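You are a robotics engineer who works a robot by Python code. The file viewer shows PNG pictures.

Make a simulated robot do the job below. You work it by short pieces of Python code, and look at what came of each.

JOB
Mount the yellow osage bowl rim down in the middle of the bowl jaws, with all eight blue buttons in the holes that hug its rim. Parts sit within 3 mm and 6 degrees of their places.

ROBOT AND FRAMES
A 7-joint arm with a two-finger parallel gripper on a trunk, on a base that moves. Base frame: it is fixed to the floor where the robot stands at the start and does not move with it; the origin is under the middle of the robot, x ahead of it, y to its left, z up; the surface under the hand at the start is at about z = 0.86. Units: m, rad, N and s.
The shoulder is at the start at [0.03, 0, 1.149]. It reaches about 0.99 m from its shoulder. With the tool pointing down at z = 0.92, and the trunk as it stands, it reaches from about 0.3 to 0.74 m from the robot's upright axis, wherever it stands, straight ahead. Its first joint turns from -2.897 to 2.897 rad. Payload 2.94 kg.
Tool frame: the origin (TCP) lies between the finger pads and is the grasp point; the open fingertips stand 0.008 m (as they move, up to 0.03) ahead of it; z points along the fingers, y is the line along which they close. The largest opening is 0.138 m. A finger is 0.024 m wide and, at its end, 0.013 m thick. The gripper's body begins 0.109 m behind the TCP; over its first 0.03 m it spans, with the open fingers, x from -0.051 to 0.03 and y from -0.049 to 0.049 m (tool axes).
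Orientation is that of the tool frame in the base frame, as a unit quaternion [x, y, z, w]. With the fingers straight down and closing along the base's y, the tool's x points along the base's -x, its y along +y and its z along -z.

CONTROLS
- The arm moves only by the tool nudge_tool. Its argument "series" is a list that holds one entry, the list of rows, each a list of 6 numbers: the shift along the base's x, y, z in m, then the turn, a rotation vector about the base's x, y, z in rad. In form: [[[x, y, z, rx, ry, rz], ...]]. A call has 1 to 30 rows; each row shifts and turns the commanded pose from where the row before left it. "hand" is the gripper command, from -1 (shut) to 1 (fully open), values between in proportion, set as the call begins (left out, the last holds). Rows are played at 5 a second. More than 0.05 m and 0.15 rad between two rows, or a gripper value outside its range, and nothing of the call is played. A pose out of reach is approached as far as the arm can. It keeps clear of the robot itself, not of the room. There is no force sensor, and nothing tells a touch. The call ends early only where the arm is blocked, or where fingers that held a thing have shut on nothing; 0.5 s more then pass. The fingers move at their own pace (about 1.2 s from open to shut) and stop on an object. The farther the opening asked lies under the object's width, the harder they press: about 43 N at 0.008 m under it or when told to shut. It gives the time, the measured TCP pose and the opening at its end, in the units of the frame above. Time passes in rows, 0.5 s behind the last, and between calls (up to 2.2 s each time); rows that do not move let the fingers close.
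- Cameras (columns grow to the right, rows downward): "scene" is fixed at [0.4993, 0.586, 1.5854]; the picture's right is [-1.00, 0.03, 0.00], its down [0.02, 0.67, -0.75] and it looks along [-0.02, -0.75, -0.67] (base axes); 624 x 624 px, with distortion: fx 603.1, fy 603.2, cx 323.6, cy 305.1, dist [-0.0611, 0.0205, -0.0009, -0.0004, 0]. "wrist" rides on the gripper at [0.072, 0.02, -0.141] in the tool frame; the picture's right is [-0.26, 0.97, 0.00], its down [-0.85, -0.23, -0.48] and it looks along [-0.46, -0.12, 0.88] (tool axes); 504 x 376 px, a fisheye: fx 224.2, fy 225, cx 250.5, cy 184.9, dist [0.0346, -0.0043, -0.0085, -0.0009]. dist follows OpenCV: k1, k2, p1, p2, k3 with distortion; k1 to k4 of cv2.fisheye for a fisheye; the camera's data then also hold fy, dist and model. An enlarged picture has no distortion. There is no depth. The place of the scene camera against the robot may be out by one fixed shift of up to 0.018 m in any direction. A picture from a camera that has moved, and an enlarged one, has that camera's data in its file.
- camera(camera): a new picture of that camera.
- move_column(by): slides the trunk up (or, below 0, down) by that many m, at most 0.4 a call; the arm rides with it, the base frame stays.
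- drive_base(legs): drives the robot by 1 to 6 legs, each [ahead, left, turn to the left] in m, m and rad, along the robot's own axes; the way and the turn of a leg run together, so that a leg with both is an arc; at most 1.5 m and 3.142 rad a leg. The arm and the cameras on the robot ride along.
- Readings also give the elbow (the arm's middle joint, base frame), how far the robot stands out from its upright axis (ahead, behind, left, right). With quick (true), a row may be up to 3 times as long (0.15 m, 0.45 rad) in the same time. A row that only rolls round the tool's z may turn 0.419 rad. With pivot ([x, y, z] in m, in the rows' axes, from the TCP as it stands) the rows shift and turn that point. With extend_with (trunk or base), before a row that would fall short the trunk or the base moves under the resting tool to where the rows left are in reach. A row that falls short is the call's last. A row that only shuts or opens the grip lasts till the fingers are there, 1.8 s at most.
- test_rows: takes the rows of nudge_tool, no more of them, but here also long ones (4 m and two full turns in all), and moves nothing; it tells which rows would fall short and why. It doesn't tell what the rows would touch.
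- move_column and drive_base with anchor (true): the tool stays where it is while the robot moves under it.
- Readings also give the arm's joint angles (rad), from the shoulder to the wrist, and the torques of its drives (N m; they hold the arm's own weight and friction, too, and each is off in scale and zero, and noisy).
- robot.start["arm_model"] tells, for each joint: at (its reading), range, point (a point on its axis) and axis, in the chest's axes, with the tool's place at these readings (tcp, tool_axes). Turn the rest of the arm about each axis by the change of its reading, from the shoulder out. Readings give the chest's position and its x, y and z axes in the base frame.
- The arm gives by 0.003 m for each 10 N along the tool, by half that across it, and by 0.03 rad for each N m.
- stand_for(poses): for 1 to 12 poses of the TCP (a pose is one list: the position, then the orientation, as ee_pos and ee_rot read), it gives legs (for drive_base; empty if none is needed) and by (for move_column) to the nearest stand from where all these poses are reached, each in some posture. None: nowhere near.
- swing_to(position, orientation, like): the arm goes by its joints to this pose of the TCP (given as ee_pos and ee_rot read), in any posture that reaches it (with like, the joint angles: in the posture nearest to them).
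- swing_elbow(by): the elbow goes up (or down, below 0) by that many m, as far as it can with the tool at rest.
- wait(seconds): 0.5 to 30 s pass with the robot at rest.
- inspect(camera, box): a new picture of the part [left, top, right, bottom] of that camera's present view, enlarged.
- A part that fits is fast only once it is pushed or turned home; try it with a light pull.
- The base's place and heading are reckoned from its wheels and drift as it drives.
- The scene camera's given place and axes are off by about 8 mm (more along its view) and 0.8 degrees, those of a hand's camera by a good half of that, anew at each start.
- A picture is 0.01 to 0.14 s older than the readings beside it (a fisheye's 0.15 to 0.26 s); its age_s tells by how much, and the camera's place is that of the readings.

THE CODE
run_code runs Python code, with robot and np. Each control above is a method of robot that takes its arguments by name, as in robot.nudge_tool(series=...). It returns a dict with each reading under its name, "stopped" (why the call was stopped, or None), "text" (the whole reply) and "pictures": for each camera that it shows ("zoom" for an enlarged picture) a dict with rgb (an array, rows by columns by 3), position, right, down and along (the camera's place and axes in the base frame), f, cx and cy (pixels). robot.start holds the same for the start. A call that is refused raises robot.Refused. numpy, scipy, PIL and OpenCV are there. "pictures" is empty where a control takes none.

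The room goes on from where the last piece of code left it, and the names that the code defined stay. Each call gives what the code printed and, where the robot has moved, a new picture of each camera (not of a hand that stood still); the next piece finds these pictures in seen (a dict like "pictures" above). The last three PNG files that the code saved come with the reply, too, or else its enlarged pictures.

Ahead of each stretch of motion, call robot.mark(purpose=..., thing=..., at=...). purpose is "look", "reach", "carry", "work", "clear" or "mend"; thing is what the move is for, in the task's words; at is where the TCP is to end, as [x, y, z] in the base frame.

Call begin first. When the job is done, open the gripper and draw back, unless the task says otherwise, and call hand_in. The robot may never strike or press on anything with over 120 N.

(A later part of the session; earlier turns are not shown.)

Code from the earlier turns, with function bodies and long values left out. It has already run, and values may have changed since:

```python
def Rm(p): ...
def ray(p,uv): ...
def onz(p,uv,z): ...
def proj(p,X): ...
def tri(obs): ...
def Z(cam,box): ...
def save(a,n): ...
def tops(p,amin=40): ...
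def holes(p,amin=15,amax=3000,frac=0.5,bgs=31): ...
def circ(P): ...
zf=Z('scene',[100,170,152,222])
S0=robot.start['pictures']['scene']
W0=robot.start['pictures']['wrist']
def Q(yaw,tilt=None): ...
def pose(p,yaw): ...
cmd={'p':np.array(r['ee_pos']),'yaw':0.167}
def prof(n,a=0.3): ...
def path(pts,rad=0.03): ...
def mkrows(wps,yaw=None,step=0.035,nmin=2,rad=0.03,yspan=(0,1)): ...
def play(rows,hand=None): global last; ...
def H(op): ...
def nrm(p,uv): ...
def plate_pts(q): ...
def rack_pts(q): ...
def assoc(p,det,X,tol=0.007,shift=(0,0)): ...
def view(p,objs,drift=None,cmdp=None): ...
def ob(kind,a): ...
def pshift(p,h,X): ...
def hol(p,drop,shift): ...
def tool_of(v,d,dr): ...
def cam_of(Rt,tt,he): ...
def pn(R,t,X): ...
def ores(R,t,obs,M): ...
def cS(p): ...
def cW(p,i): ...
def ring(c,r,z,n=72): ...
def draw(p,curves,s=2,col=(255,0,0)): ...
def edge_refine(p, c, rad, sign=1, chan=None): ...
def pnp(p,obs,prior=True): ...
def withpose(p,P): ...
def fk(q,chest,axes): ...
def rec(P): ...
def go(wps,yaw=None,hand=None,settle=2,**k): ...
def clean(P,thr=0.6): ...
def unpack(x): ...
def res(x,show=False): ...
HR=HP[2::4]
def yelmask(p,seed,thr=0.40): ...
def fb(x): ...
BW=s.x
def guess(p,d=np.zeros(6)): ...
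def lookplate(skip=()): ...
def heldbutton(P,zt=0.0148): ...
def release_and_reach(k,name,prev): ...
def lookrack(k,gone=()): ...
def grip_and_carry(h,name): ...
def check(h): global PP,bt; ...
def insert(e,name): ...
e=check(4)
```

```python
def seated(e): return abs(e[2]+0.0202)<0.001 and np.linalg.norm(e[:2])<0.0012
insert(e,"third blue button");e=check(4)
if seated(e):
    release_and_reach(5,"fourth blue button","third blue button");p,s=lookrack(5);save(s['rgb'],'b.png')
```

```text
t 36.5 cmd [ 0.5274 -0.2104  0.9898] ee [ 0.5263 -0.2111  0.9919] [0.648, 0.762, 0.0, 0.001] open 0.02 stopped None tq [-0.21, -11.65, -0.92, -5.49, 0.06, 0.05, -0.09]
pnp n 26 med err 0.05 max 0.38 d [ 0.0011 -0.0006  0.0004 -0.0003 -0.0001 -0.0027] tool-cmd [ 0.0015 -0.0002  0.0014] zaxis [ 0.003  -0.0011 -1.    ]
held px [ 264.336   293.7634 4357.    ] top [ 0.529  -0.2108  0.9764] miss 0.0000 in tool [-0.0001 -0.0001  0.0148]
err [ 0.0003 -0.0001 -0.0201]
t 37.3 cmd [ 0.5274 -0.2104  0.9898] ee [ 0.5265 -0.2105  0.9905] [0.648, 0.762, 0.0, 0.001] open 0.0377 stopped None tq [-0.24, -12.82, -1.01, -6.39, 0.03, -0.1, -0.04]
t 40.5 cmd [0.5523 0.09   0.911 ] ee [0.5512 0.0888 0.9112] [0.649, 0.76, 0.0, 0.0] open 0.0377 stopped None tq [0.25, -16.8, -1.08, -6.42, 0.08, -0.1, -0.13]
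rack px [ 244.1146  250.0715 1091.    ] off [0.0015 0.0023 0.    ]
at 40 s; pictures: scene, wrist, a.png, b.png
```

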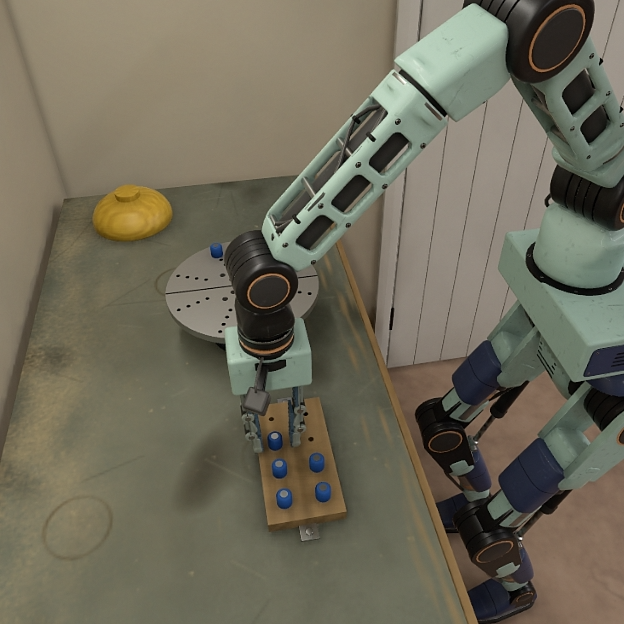

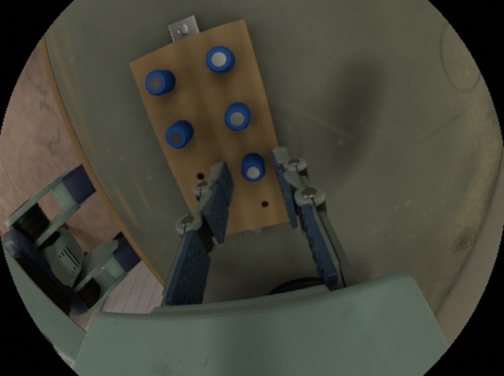

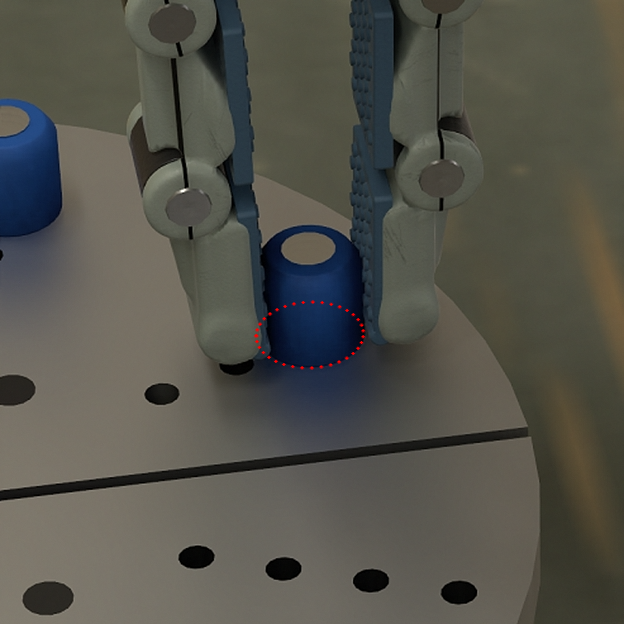

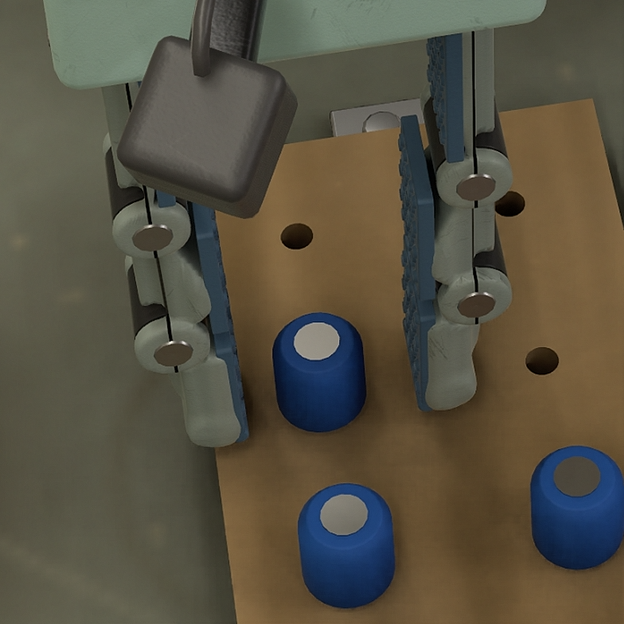

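```python
OFFP=np.array([-0.0016,-0.0012,-0.0003])
grip_and_carry(7,"fourth blue button");e=check(7)
```

```text
t 41.2 cmd [0.5523 0.09   0.911 ] ee [0.5516 0.0888 0.9112] [0.649, 0.76, 0.0, 0.0] open 0.0202 stopped None tq [-0.03, -17.0, -1.01, -5.98, -0.04, 0.08, -0.06]
held [ 263.8279  293.6756 4463.    ]
in-hand shift [-0.     -0.0004  0.    ]
t 45.1 cmd [ 0.6989 -0.184   1.0067] ee [ 0.6982 -0.1849  1.0082] [0.649, 0.76, 0.0, 0.0] open 0.0202 stopped None tq [0.04, -19.56, -1.69, -7.85, -0.05, 0.05, -0.07]
pnp n 29 med err 0.07 max 0.19 d [ 0.0002  0.0019 -0.0006 -0.0012  0.0021 -0.002 ] tool-cmd [0.0012 0.0006 0.0005] zaxis [-0.0012 -0.0007 -1.    ]
held px [ 263.6992  293.9678 4475.    ] top [ 0.7    -0.1831  0.9932] miss 0.0000 in tool [ 0.0002 -0.0001  0.0139]
err [ 0.0005 -0.     -0.037 ]
at 45 s; pictures: scene, wrist, a.png
```

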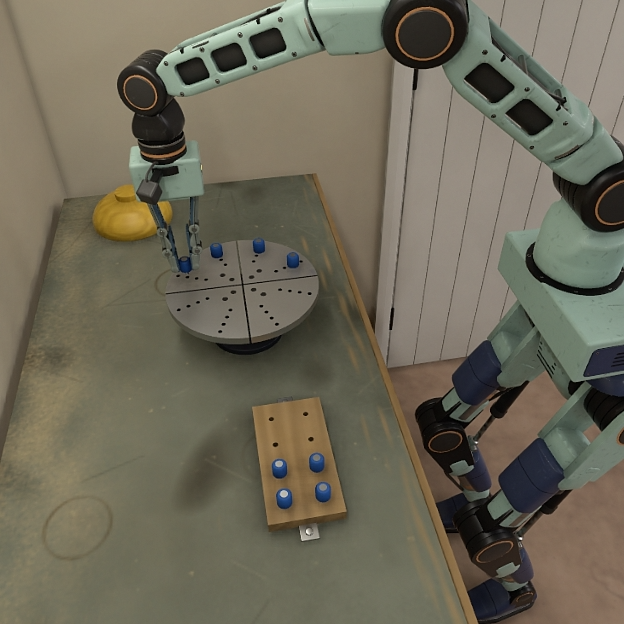

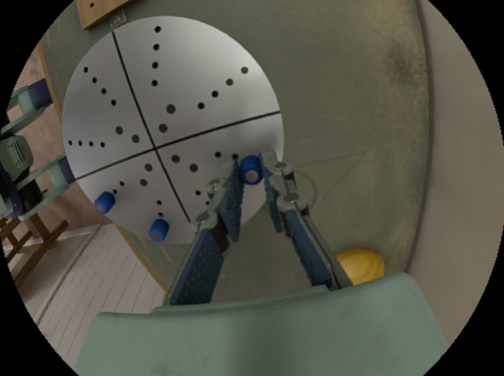

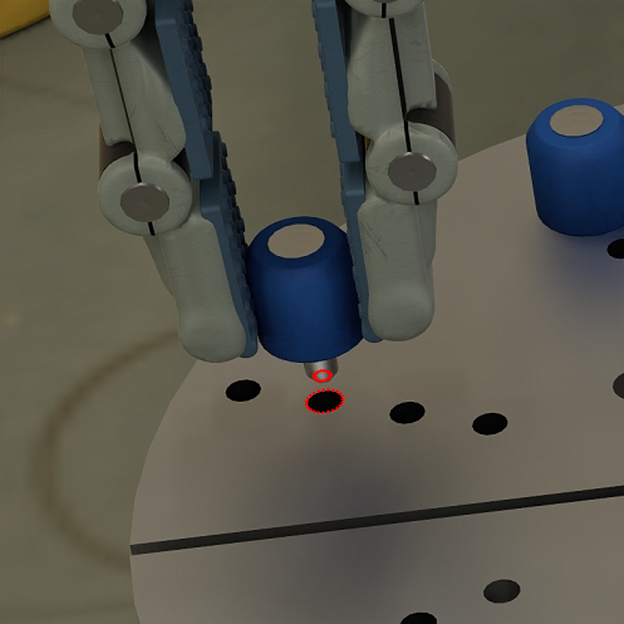

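```python
OFFR=np.array([-0.0005,0.0005,0.0005])
insert(e,"fourth blue button");e=check(7)
if seated(e):
    release_and_reach(2,"fifth blue button","fourth blue button");p,s=lookrack(2);save(s['rgb'],'b.png')
```

```text
t 46.6 cmd [ 0.6994 -0.184   0.9887] ee [ 0.6998 -0.1837  0.9909] [0.649, 0.76, 0.0, 0.0] open 0.0202 stopped None tq [0.07, -18.03, -1.6, -7.26, -0.04, -0.01, -0.03]
pnp n 28 med err 0.06 max 0.24 d [ 0.0005  0.0013  0.0005 -0.0017  0.001  -0.0001] tool-cmd [0.0016 0.0007 0.0015] zaxis [ 0.0005 -0.0005 -1.    ]
held px [ 263.6395  294.0852 4519.    ] top [ 0.7009 -0.1831  0.9763] miss 0.0000 in tool [ 0.0002 -0.0001  0.0139]
err [-0.0005 -0.0001 -0.0201]
t 47.4 cmd [ 0.6994 -0.184   0.9887] ee [ 0.7019 -0.1838  0.989 ] [0.649, 0.76, 0.0, 0.0] open 0.0375 stopped None tq [-0.13, -19.99, -1.83, -7.46, -0.03, -0.02, -0.07]
t 51.2 cmd [0.4964 0.1267 0.911 ] ee [0.496  0.1269 0.9104] [0.649, 0.76, 0.0, 0.0] open 0.0375 stopped None tq [-0.02, -16.25, -1.0, -5.81, 0.01, -0.11, -0.1]
rack px [ 242.3367  260.3059 1105.    ] off [0.0016 0.0017 0.    ]
at 51 s; pictures: scene, wrist, a.png, b.png
```

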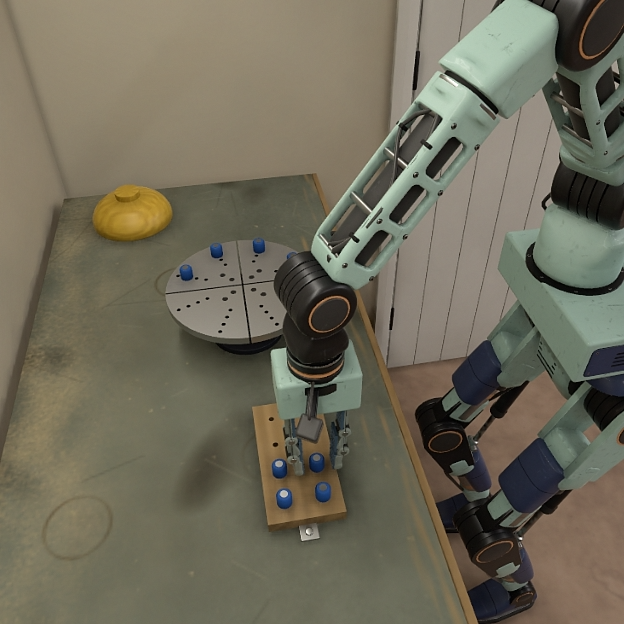

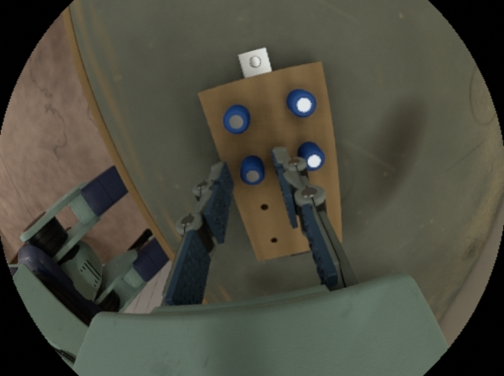

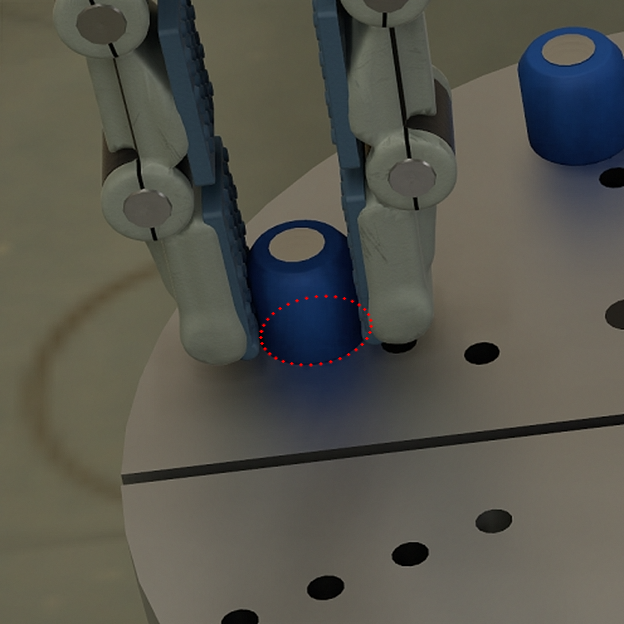

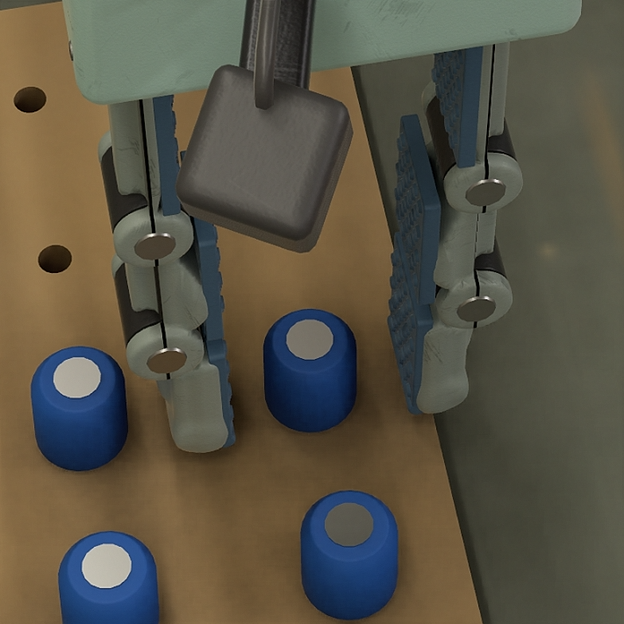

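```python
OFFP=np.array([-0.0016,-0.0003,-0.0006])
grip_and_carry(3,"fifth blue button");e=check(3)
```

```text
t 52.2 cmd [0.4964 0.1267 0.911 ] ee [0.4952 0.127  0.9115] [0.649, 0.76, 0.001, 0.0] open 0.02 stopped None tq [-0.09, -14.84, -1.03, -5.83, 0.0, 0.15, -0.07]
held [ 264.354   296.4842 4407.    ]
in-hand shift [ 0.     -0.0008  0.    ]
t 55.9 cmd [ 0.5162 -0.1395  1.0064] ee [ 0.5158 -0.1409  1.0062] [0.649, 0.76, 0.0, 0.0] open 0.02 stopped None tq [-0.14, -11.74, -0.92, -6.92, -0.07, 0.01, -0.06]
pnp n 26 med err 0.06 max 0.20 d [ 0.0006 -0.0012 -0.0004 -0.0023 -0.0001 -0.0007] tool-cmd [ 0.0011 -0.0006  0.0006] zaxis [-0.0002  0.0006 -1.    ]
held px [ 264.45    296.5016 4396.    ] top [ 0.5173 -0.1405  0.9923] miss 0.0001 in tool [-0.0005 -0.0002  0.0146]
err [ 0.0006  0.0006 -0.036 ]
at 56 s; pictures: scene, wrist, a.png
```

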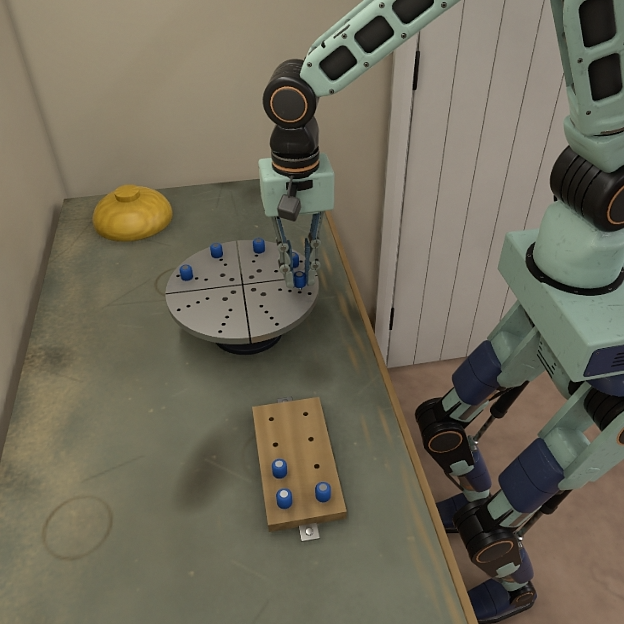

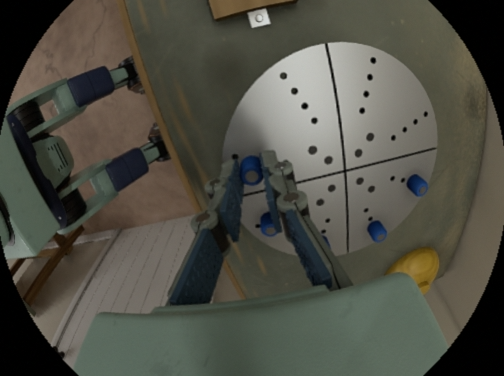

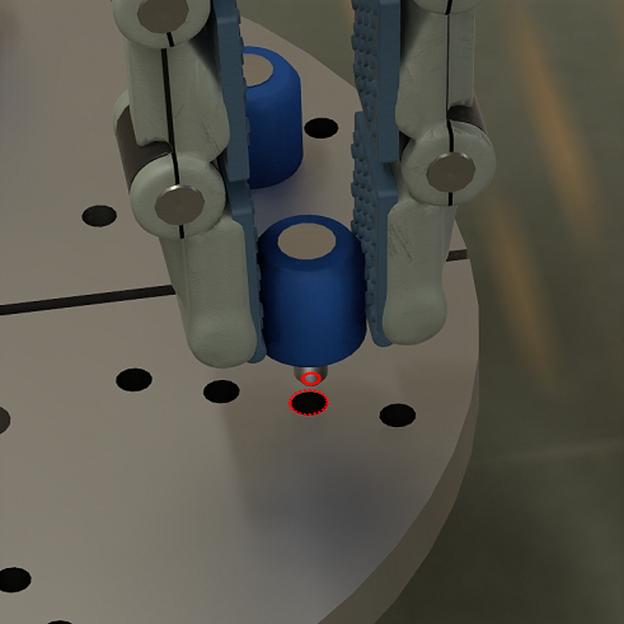

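```python
insert(e,"fifth blue button");e=check(3)
if seated(e):
    release_and_reach(6,"sixth blue button","fifth blue button");p,s=lookrack(6);save(s['rgb'],'b.png')
```

```text
t 57.4 cmd [ 0.5168 -0.1389  0.9894] ee [ 0.5173 -0.1397  0.9915] [0.648, 0.761, -0.001, 0.0] open 0.02 stopped None tq [-0.9, -11.71, 0.25, -6.16, 0.5, 0.01, -0.01]
pnp n 23 med err 0.05 max 0.63 d [-0.0008 -0.0005 -0.001  -0.0014  0.0008 -0.0011] tool-cmd [ 0.0011 -0.0005  0.0013] zaxis [-0.0005 -0.0028 -1.    ]
held px [ 264.4435  296.4891 4422.    ] top [ 0.5178 -0.1398  0.9763] miss 0.0001 in tool [-0.0003 -0.0001  0.0144]
err [ 0.0001 -0.0002 -0.02  ]
t 58.2 cmd [ 0.5168 -0.1389  0.9894] ee [ 0.5169 -0.1405  0.9913] [0.648, 0.761, -0.001, 0.0] open 0.0376 stopped None tq [-0.03, -12.51, -0.94, -6.8, -0.09, 0.08, -0.05]
t 61.5 cmd [0.5457 0.1346 0.911 ] ee [0.5452 0.1336 0.9099] [0.648, 0.761, -0.001, 0.0] open 0.0376 stopped None tq [0.2, -17.6, -1.19, -6.13, 0.02, -0.15, -0.1]
rack px [ 241.5224  260.8426 1137.    ] off [0.0001 0.0005 0.    ]
at 61 s; pictures: scene, wrist, a.png, b.png
```

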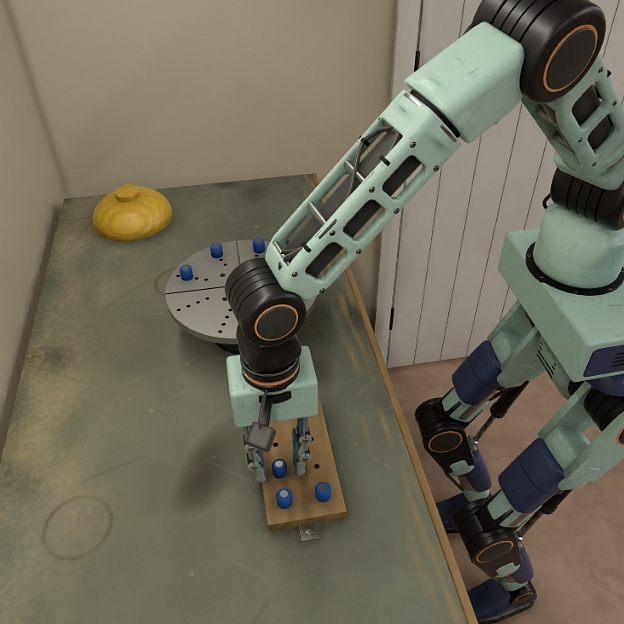

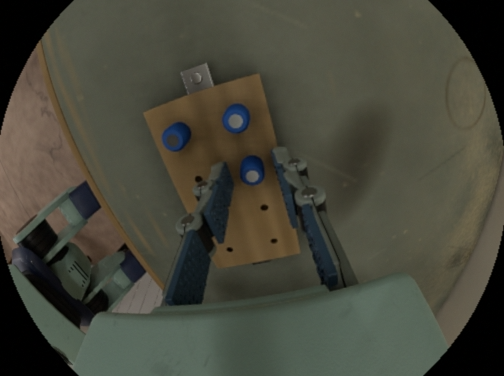

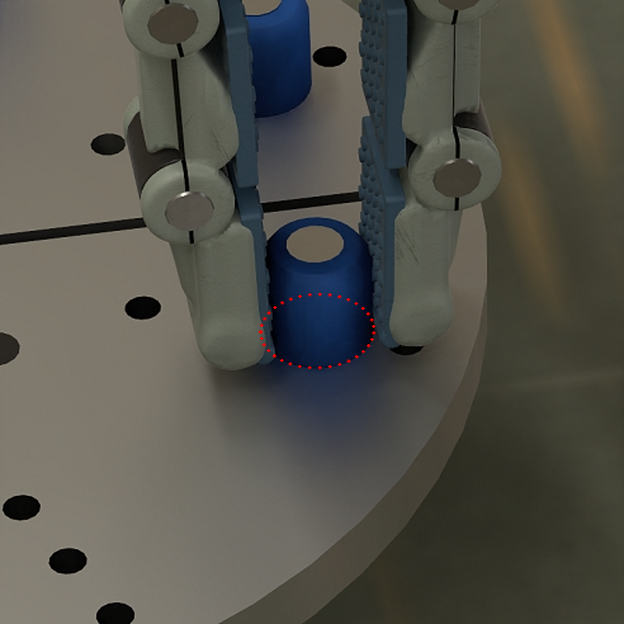

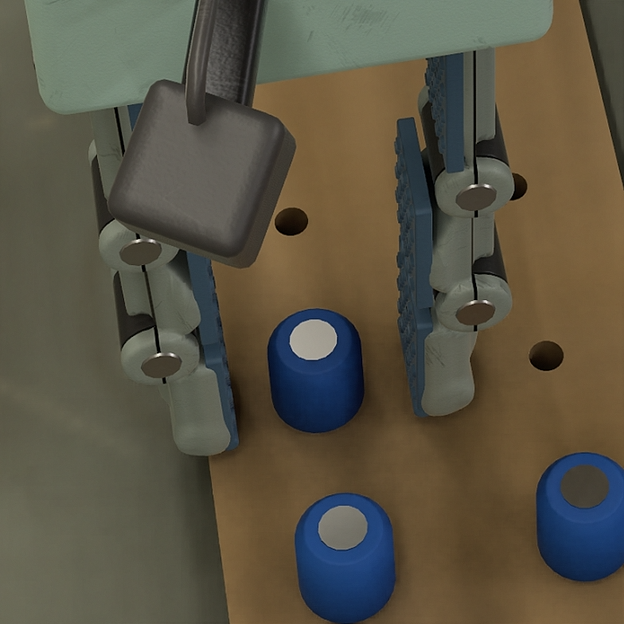

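```python
OFFP=np.array([-0.0014,-0.0012,-0.0012])
grip_and_carry(0,"sixth blue button");e=check(0)
```

```text
t 62.2 cmd [0.5457 0.1346 0.911 ] ee [0.5452 0.1336 0.9098] [0.648, 0.761, -0.001, 0.0] open 0.0201 stopped None tq [0.18, -17.48, -1.14, -6.49, -0.01, -0.06, -0.06]
held [ 263.5688  301.1003 4448.    ]
in-hand shift [-0.0002 -0.0015  0.    ]
t 65.9 cmd [ 0.6878 -0.112   1.0058] ee [ 0.6876 -0.1128  1.0047] [0.648, 0.761, -0.001, 0.0] open 0.0201 stopped None tq [-0.05, -18.77, -1.62, -7.69, 0.0, -0.03, -0.09]
pnp n 26 med err 0.08 max 0.39 d [-0.0003  0.0018 -0.0004  0.0008  0.001   0.0004] tool-cmd [ 0.0014  0.0012 -0.0007] zaxis [-0.0014 -0.0022 -1.    ]
held px [ 263.7352  301.2442 4509.    ] top [ 0.689  -0.1111  0.9923] miss 0.0000 in tool [-0.0002 -0.0002  0.0129]
err [-0.     -0.0012 -0.036 ]
at 66 s; pictures: scene, wrist, a.png
```

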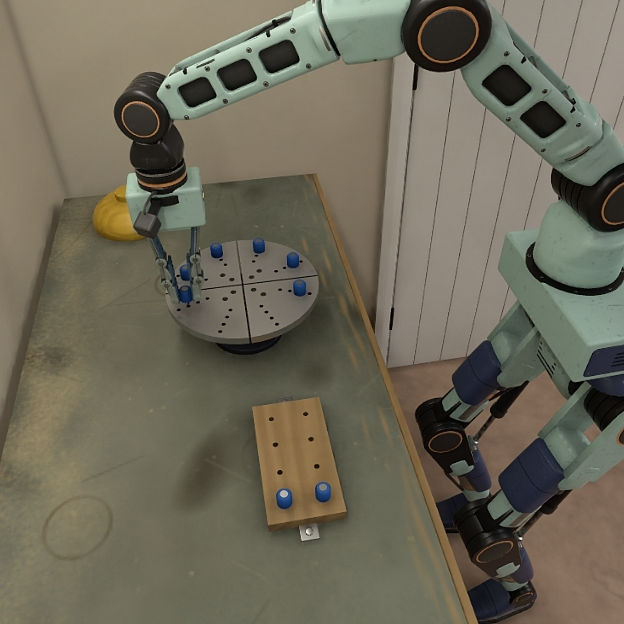

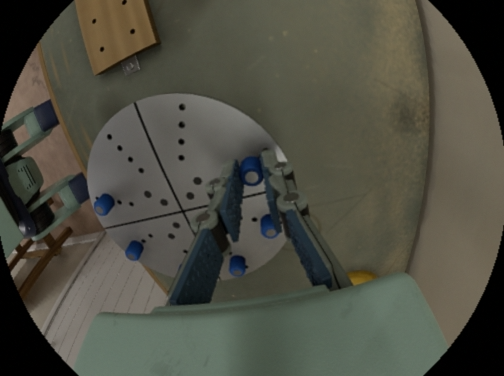

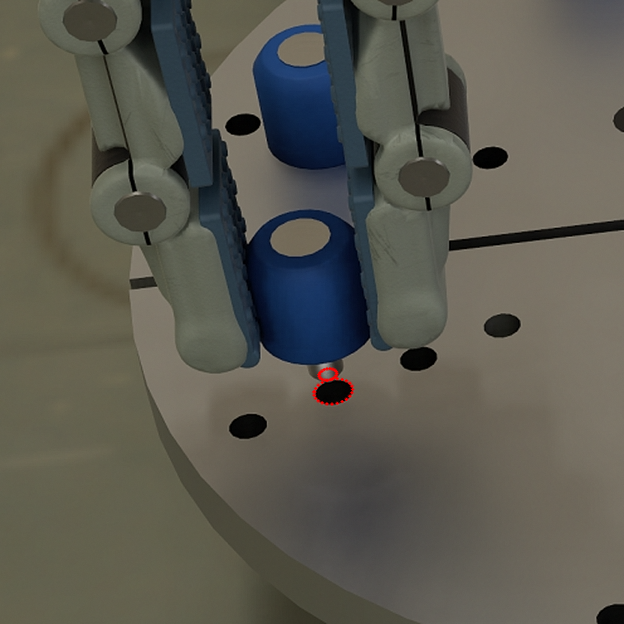

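```python
e[0]-=0.0003
OFFR=np.array([-0.0005,0.0005,0.001])
insert(e,"sixth blue button");e=check(0)
if seated(e):
    release_and_reach(3,"seventh blue button","sixth blue button");p,s=lookrack(3);save(s['rgb'],'b.png')
```

```text
t 67.4 cmd [ 0.6875 -0.1132  0.9888] ee [ 0.6882 -0.1138  0.9899] [0.648, 0.762, 0.0, 0.003] open 0.0201 stopped None tq [-0.34, -17.58, -0.94, -5.88, 0.11, 0.68, -0.07]
pnp n 20 med err 0.07 max 0.31 d [ 0.0001  0.0009  0.0011 -0.0005 -0.     -0.0011] tool-cmd [0.001  0.0011 0.0015] zaxis [ 0.0019 -0.0024 -1.    ]
held px [ 263.7981  301.2649 4523.    ] top [ 0.6884 -0.1126  0.9772] miss 0.0000 in tool [-0.0004 -0.0002  0.0132]
err [ 0.0007  0.0003 -0.0209]
t 68.2 cmd [ 0.6875 -0.1132  0.9888] ee [ 0.6861 -0.1126  0.9891] [0.648, 0.762, 0.001, 0.002] open 0.0376 stopped None tq [0.22, -18.6, -1.64, -7.98, -0.03, 0.03, -0.1]
t 71.9 cmd [0.4892 0.171  0.9115] ee [0.4891 0.1696 0.9116] [0.648, 0.762, 0.0, 0.002] open 0.0376 stopped None tq [0.35, -16.27, -0.72, -6.49, 0.06, -0.09, -0.13]
rack px [ 245.0981  258.9235 1111.    ] off [0.0024 0.0017 0.    ]
at 72 s; pictures: scene, wrist, a.png, b.png
```

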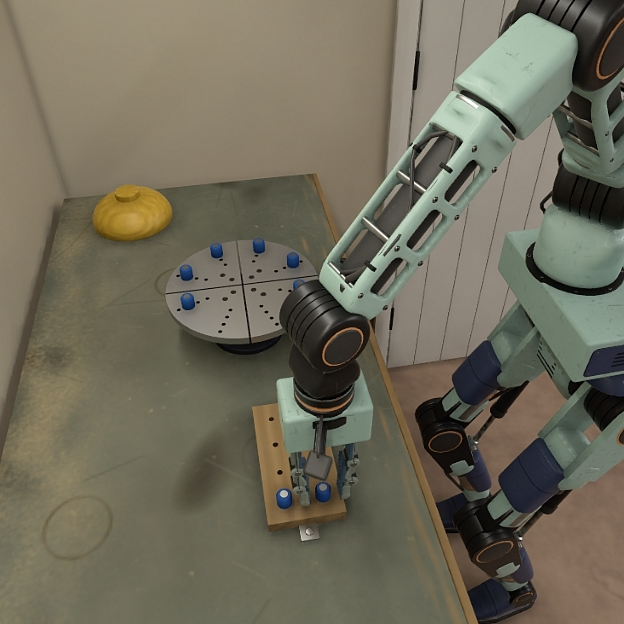

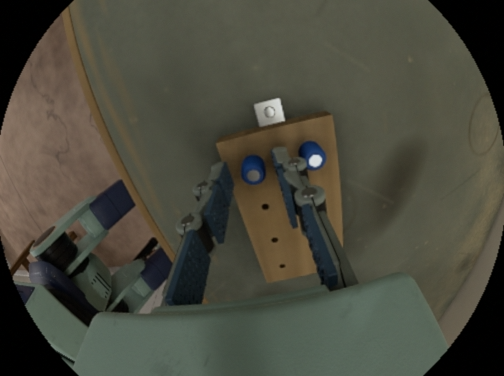

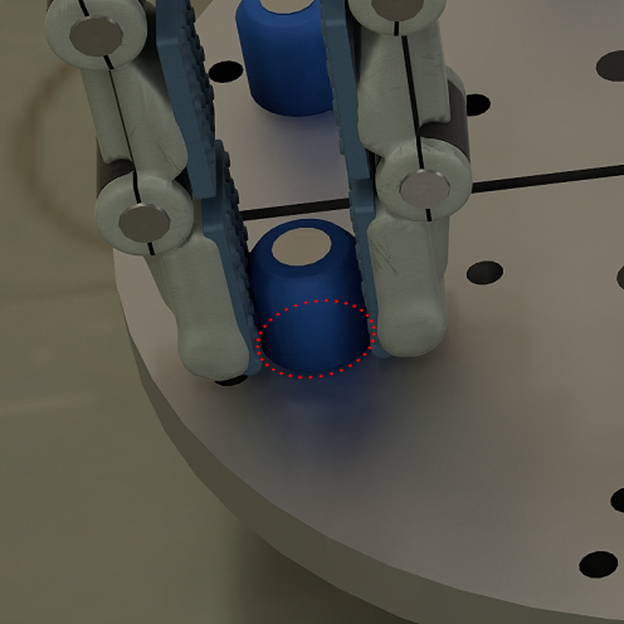

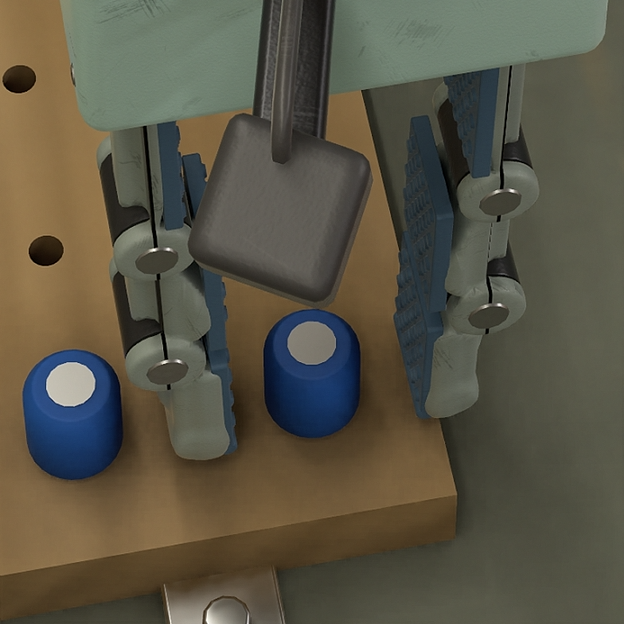

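```python
def placed(hs,name='b.png'):
    ims=[]
    for h in hs:
        X=HR[h]+[0,0,0.0201];c=proj(cS(S0),X-[0,0,0.01])[0];s=Z('scene',[c[0]-25,c[1]-25,c[0]+25,c[1]+25]);ps=cS(s)
        T=tops(s,500)
        if len(T):
            T=T[np.argmin(np.linalg.norm(T[:,:2]-proj(ps,X)[0],axis=1))];print(h,'top off (mm, as xy)',((onz(ps,T[:2],X[2])[0]-X)*1000)[:2].round(2))
        ims.append(draw(ps,[ring(HR[h],.01,HR[h,2],24)],1)[156:468,156:468])
    while len(ims)%4: ims.append(ims[0]*0)
    save(np.vstack([np.hstack(ims[i:i+4]) for i in range(0,len(ims),4)]),name)
placed([0,7,6,5])
OFFP=np.array([-0.0013,-0.0004,-0.0008])
grip_and_carry(2,"seventh blue button");e=check(2)
```

```text
0 top off (mm, as xy) [-0.47  0.02]
7 top off (mm, as xy) [0.38 0.11]
6 top off (mm, as xy) [-0.55  0.09]
5 top off (mm, as xy) [-0.3  0.3]
t 72.6 cmd [0.4892 0.171  0.9115] ee [0.4891 0.1696 0.9115] [0.648, 0.762, 0.0, 0.002] open 0.02 stopped None tq [0.04, -16.56, -0.82, -6.31, -0.02, -0.08, -0.06]
held [ 264.1697  296.3024 4401.    ]
in-hand shift [-0.     -0.0008  0.    ]
t 76.1 cmd [ 0.5586 -0.0813  1.0062] ee [ 0.5602 -0.0817  1.0074] [0.648, 0.762, 0.0, 0.002] open 0.02 stopped None tq [-0.01, -14.18, -0.98, -7.26, -0.01, 0.0, -0.07]
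pnp n 21 med err 0.04 max 0.55 d [-0.0003 -0.0003 -0.001  -0.0004  0.001  -0.0011] tool-cmd [0.0026 0.001  0.0006] zaxis [ 0.0016 -0.003  -1.    ]
held px [ 264.3225  296.4103 4409.    ] top [ 0.5612 -0.0806  0.9927] miss 0.0000 in tool [-0.0002 -0.0001  0.0142]
err [-0.0013 -0.0012 -0.0364]
at 76 s; pictures: scene, wrist, b.png, a.png
```

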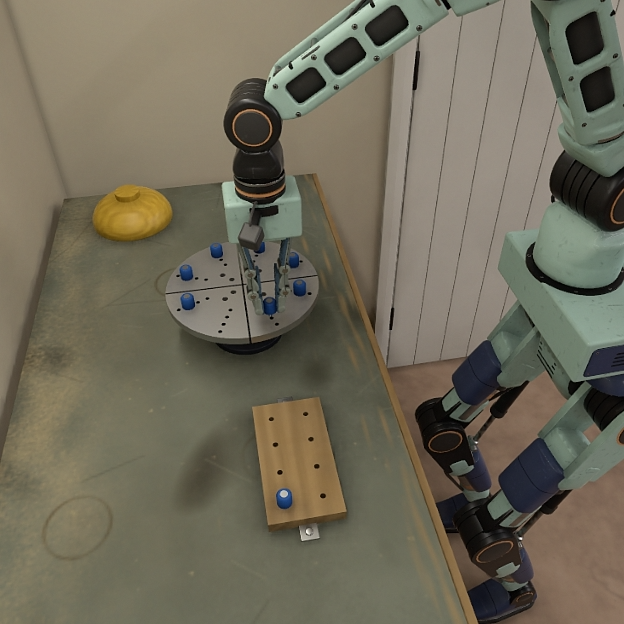

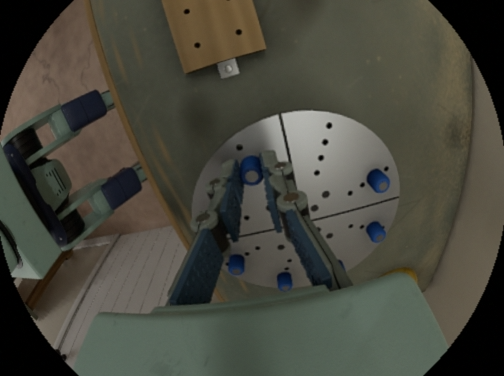

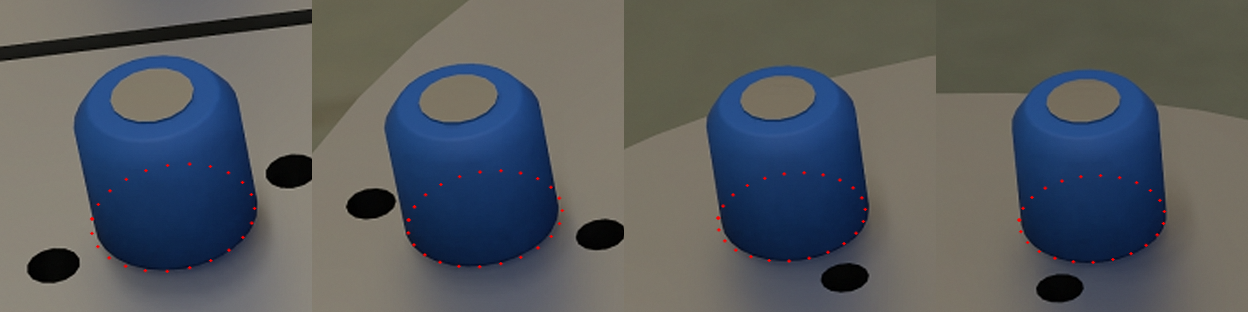

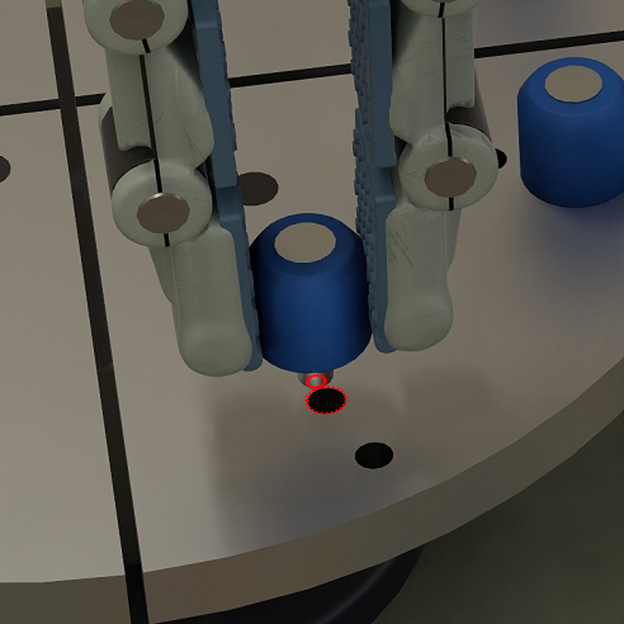

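```python
insert(e,"seventh blue button");e=check(2)
if seated(e):
    release_and_reach(7,"eighth blue button","seventh blue button");p,s=lookrack(7);save(s['rgb'],'b.png')
```

```text
t 77.6 cmd [ 0.5573 -0.0825  0.9888] ee [ 0.5575 -0.0816  0.9916] [0.648, 0.761, 0.001, 0.004] open 0.02 stopped None tq [-0.12, -11.35, -0.8, -4.57, -0.03, 0.63, -0.11]
pnp n 18 med err 0.05 max 0.23 d [-0.0008 -0.0007 -0.0011 -0.0007 -0.0015  0.0001] tool-cmd [0.002  0.0009 0.0017] zaxis [ 0.0065 -0.0022 -1.    ]
held px [ 264.4014  296.4135 4414.    ] top [ 0.5593 -0.0818  0.9764] miss 0.0000 in tool [-0.0002 -0.0001  0.0142]
err [ 0.0006  0.0001 -0.0201]
t 78.4 cmd [ 0.5573 -0.0825  0.9888] ee [ 0.5568 -0.0818  0.9892] [0.649, 0.761, -0.001, 0.0] open 0.0376 stopped None tq [-0.2, -14.11, -1.07, -7.29, -0.05, 0.06, -0.1]
t 81.6 cmd [0.5385 0.179  0.9115] ee [0.5381 0.1782 0.9138] [0.649, 0.761, -0.001, 0.0] open 0.0376 stopped None tq [-0.04, -17.97, -1.38, -6.89, -0.03, 0.08, -0.08]
rack px [ 243.0882  255.0369 1111.    ] off [ 0.0013 -0.0001  0.    ]
at 82 s; pictures: scene, wrist, a.png, b.png
```

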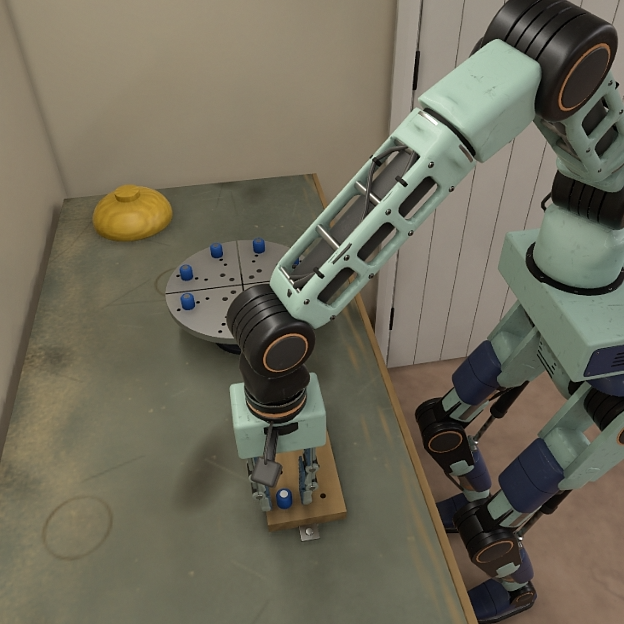

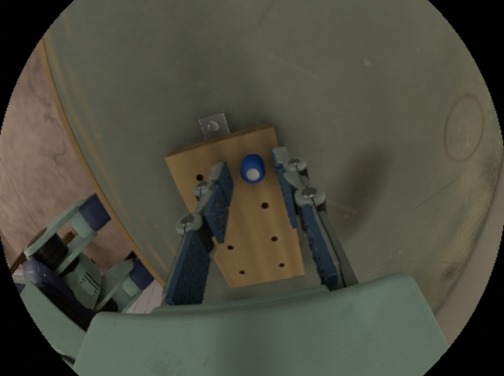

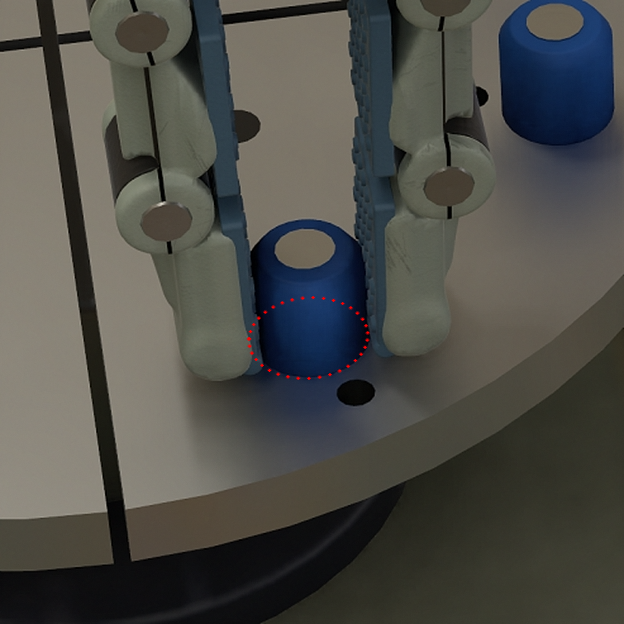

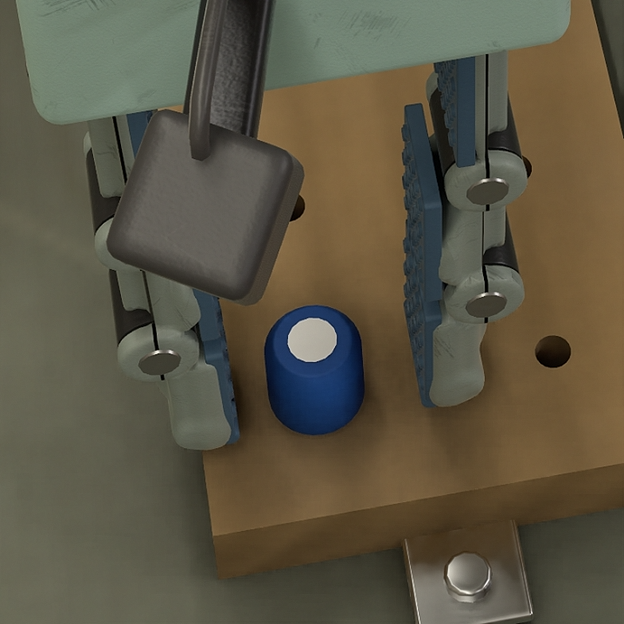

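```python
OFFP=np.array([-0.0016,-0.001,0.0])
grip_and_carry(1,"eighth blue button");e=check(1)
```

```text
t 82.6 cmd [0.5385 0.179  0.9115] ee [0.5384 0.1782 0.9139] [0.649, 0.761, -0.001, 0.0] open 0.0199 stopped None tq [-0.08, -18.08, -1.28, -6.1, -0.01, 0.09, -0.06]
held [ 262.2187  286.5364 4349.    ]
in-hand shift [-0.0001  0.0006  0.    ]
t 86.3 cmd [ 0.6293 -0.0719  1.007 ] ee [ 0.628  -0.075   1.0085] [0.648, 0.762, 0.0, 0.001] open 0.0199 stopped None tq [0.2, -16.69, -1.53, -7.61, 0.04, 0.01, -0.08]
pnp n 15 med err 0.05 max 1.13 d [-0.0009  0.0003 -0.0012 -0.0023  0.0023 -0.0004] tool-cmd [ 0.0004 -0.0008  0.0002] zaxis [ 0.0007 -0.0012 -1.    ]
held px [ 262.2492  286.5777 4338.    ] top [ 0.6294 -0.0725  0.991 ] miss 0.0000 in tool [ 0.0002 -0.0002  0.0162]
err [ 0.0013  0.0022 -0.0347]
at 86 s; pictures: scene, wrist, a.png
```

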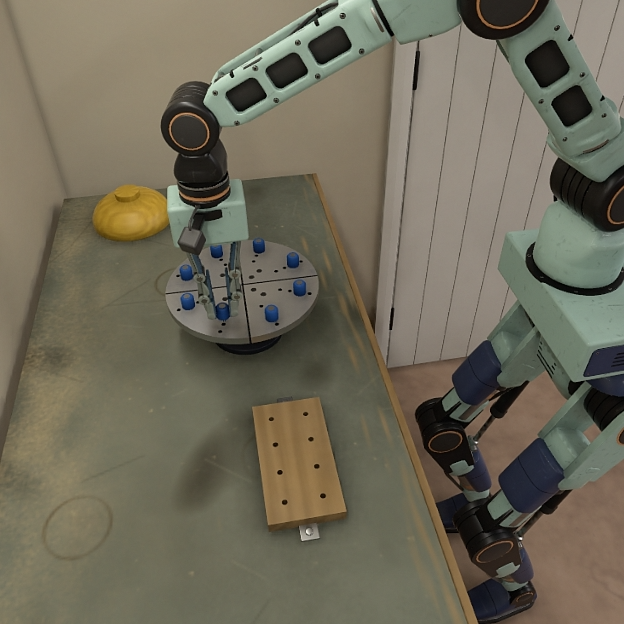

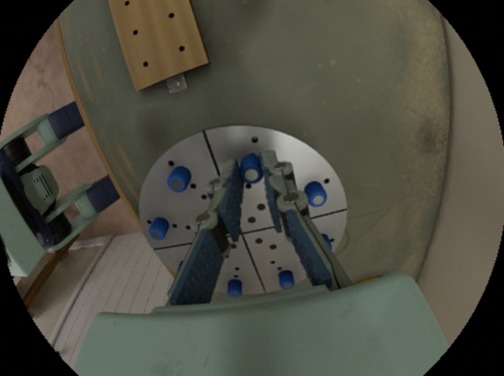

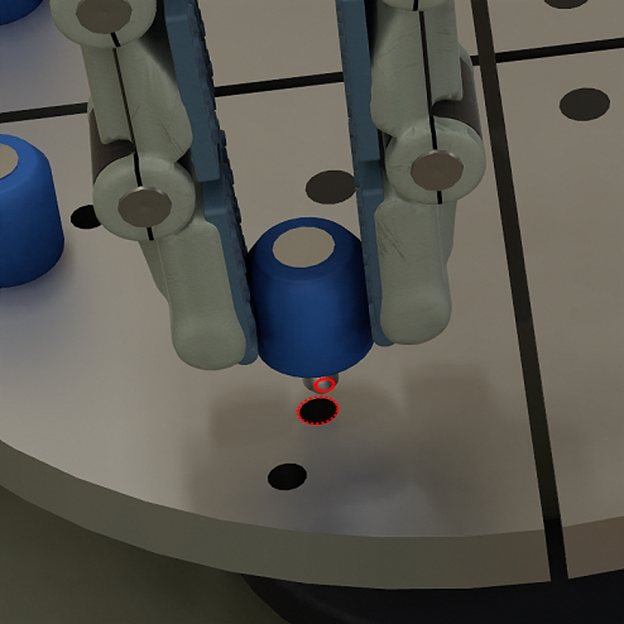

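```python
e[0]-=0.0003
insert(e,"eighth blue button");e=check(1)
NT=np.array([[np.cos(.1603),np.sin(.1603)],[-np.sin(.1603),np.cos(.1603)]])
Sc=cS(S0)
print('edge',onz(Sc,[(317,175),(388,375),(478,620)],0.858)[:,:2]@NT.T)
print('back',onz(Sc,[(64,200),(0,455)],0.858)[:,:2]@NT.T)
print('door',onz(Sc,[(390,367),(570,342)],0.0)[:,:2]@NT.T)
W6=cW(W0,6);print('wooden thing',onz(W6,[(71,215),(18,275)],0)[:,:2]@NT.T,onz(W6,[(35,185)],0.45)[:,:2]@NT.T,'door',onz(W6,[(108,215),(165,204)],0)[:,:2]@NT.T)
print('bowl',NT@BW[:2],'base',NT@np.array(last['robot x, y, heading'][:2]),last['stands out'],last['joint angles'])
pz=cS(zf)
ft=np.array([(176,272),(186,243),(215,215),(270,189),(355,177),(420,187),(455,205),(468,232),(455,268),(410,299),(350,319),(280,328),(220,320),(188,300)],float)
fb_=np.array([(196,356),(220,377),(255,386),(300,389),(370,381),(430,357),(470,325),(482,295)],float)
for z in (0.925,0.93): print(z,circ(onz(pz,ft,z)))
for z in (0.91,0.915): print(z,circ(onz(pz,fb_,z)))
```

```text
t 87.8 cmd [ 0.6303 -0.0697  0.9913] ee [ 0.6295 -0.0703  0.9928] [0.648, 0.761, 0.0, 0.001] open 0.0199 stopped None tq [-1.23, -15.55, -0.28, -6.76, 0.53, -0.02, -0.08]
pnp n 15 med err 0.08 max 0.74 d [-0.0001 -0.0008  0.0003 -0.0013  0.0006 -0.002 ] tool-cmd [ 0.0004 -0.0005  0.0014] zaxis [ 0.0011 -0.0035 -1.    ]
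held px [ 262.2414  286.6032 4337.    ] top [ 0.6305 -0.0702  0.9763] miss 0.0000 in tool [ 0.0001 -0.0002  0.0164]
err [ 0.0002 -0.0001 -0.02  ]
edge [[ 0.366  -0.7452]
 [ 0.3682 -0.1096]
 [ 0.3652  0.2702]]
back [[ 0.9429 -0.7487]
 [ 0.9465 -0.0649]]
door [[ 0.0898 -0.8688]
 [-0.5985 -0.86  ]]
wooden thing [[-1.1077 -0.7696]
 [-3.7395 -1.501 ]] [[-0.6248 -0.3562]] door [[-0.6963 -0.8539]
 [-0.1832 -0.8778]]
bowl [ 0.7841 -0.6394] base [ 0.0342 -0.1519] [0.624, 0.283, 0.283, 0.283] [-0.192, 0.63, -0.333, 1.534, 0.225, 1.016, 1.375]
0.925 (array([ 0.8769, -0.5095]), np.float64(0.02510619422165058), np.float64(0.00028777767379640595))
0.93 (array([ 0.874 , -0.5011]), np.float64(0.0249127716490731), np.float64(0.00028556058356329477))
0.91 (array([ 0.879, -0.514]), np.float64(0.025555427558416517), np.float64(0.00020643089830149164))
0.915 (array([ 0.8762, -0.5057]), np.float64(0.025362991692655674), np.float64(0.0002048764453953197))
at 88 s; pictures: scene, wrist, a.png
```

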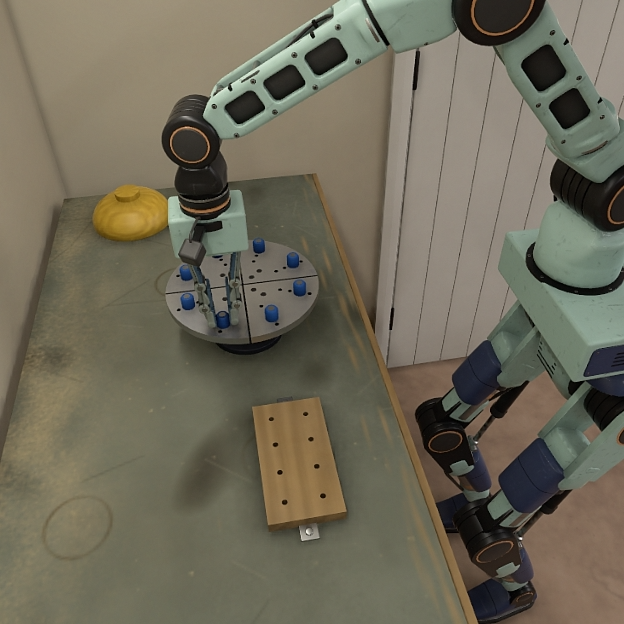

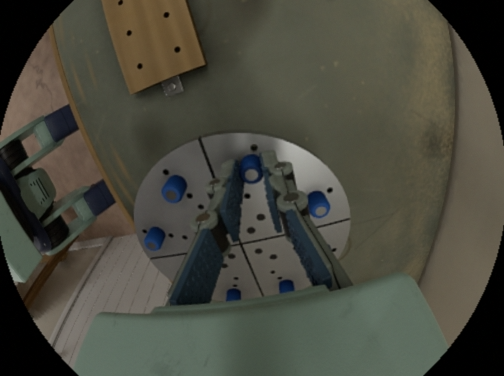

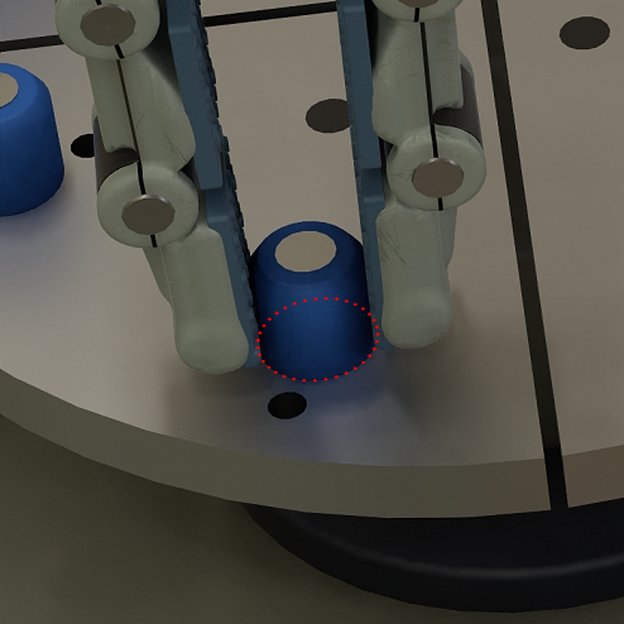

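```python
robot.mark(purpose="clear",thing="eighth blue button",at=list(cmd['p']+[0,0,0.05]))
play([[0]*6],hand=H(0.038))
go([cmd['p']+[0,0,0.05]],settle=0)
robot.mark(purpose="reach",thing="yellow osage bowl",at=[BW[0],BW[1],0.945])
last=robot.drive_base(legs=[[0.018,-0.365,0.0]]);print(last['text'])
```

```text
t 88.6 cmd [ 0.6303 -0.0697  0.9913] ee [ 0.6294 -0.0699  0.9913] [0.648, 0.761, -0.001, 0.001] open 0.0375 stopped None tq [0.62, -17.48, -1.35, -7.45, -0.02, 0.01, -0.13]
t 89.5 cmd [ 0.6303 -0.0697  1.0413] ee [ 0.6291 -0.0709  1.0407] [0.648, 0.761, 0.001, 0.002] open 0.0375 stopped None tq [0.16, -16.09, -1.34, -8.07, -0.07, 0.04, -0.1]
time: 93.2
ee_pos: [0.7116, -0.4312, 1.0406]
ee_rot: [0.651, 0.759, 0.001, 0.001]
opening: 0.0375
joint angles: [-0.199, 0.574, -0.349, 1.48, 0.204, 1.122, 1.391]
joint torques: [-0.26, -16.27, -1.45, -7.53, -0.08, 0.03, -0.04]
elbow: [0.3821, -0.429, 1.4357]
trunk travel left (down, up): [-0.369, 0.084]
robot x, y, heading: [0.1392, -0.503, 0.162]
stands out: [0.624, 0.283, 0.283, 0.283]
chest position: [0.1392, -0.5015, 1.1491]
chest axes: [[0.9868, 0.1621, -0.0001], [-0.1621, 0.9868, 0.0003], [0.0001, -0.0003, 1.0]]
at 93 s; pictures: scene, wrist
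```

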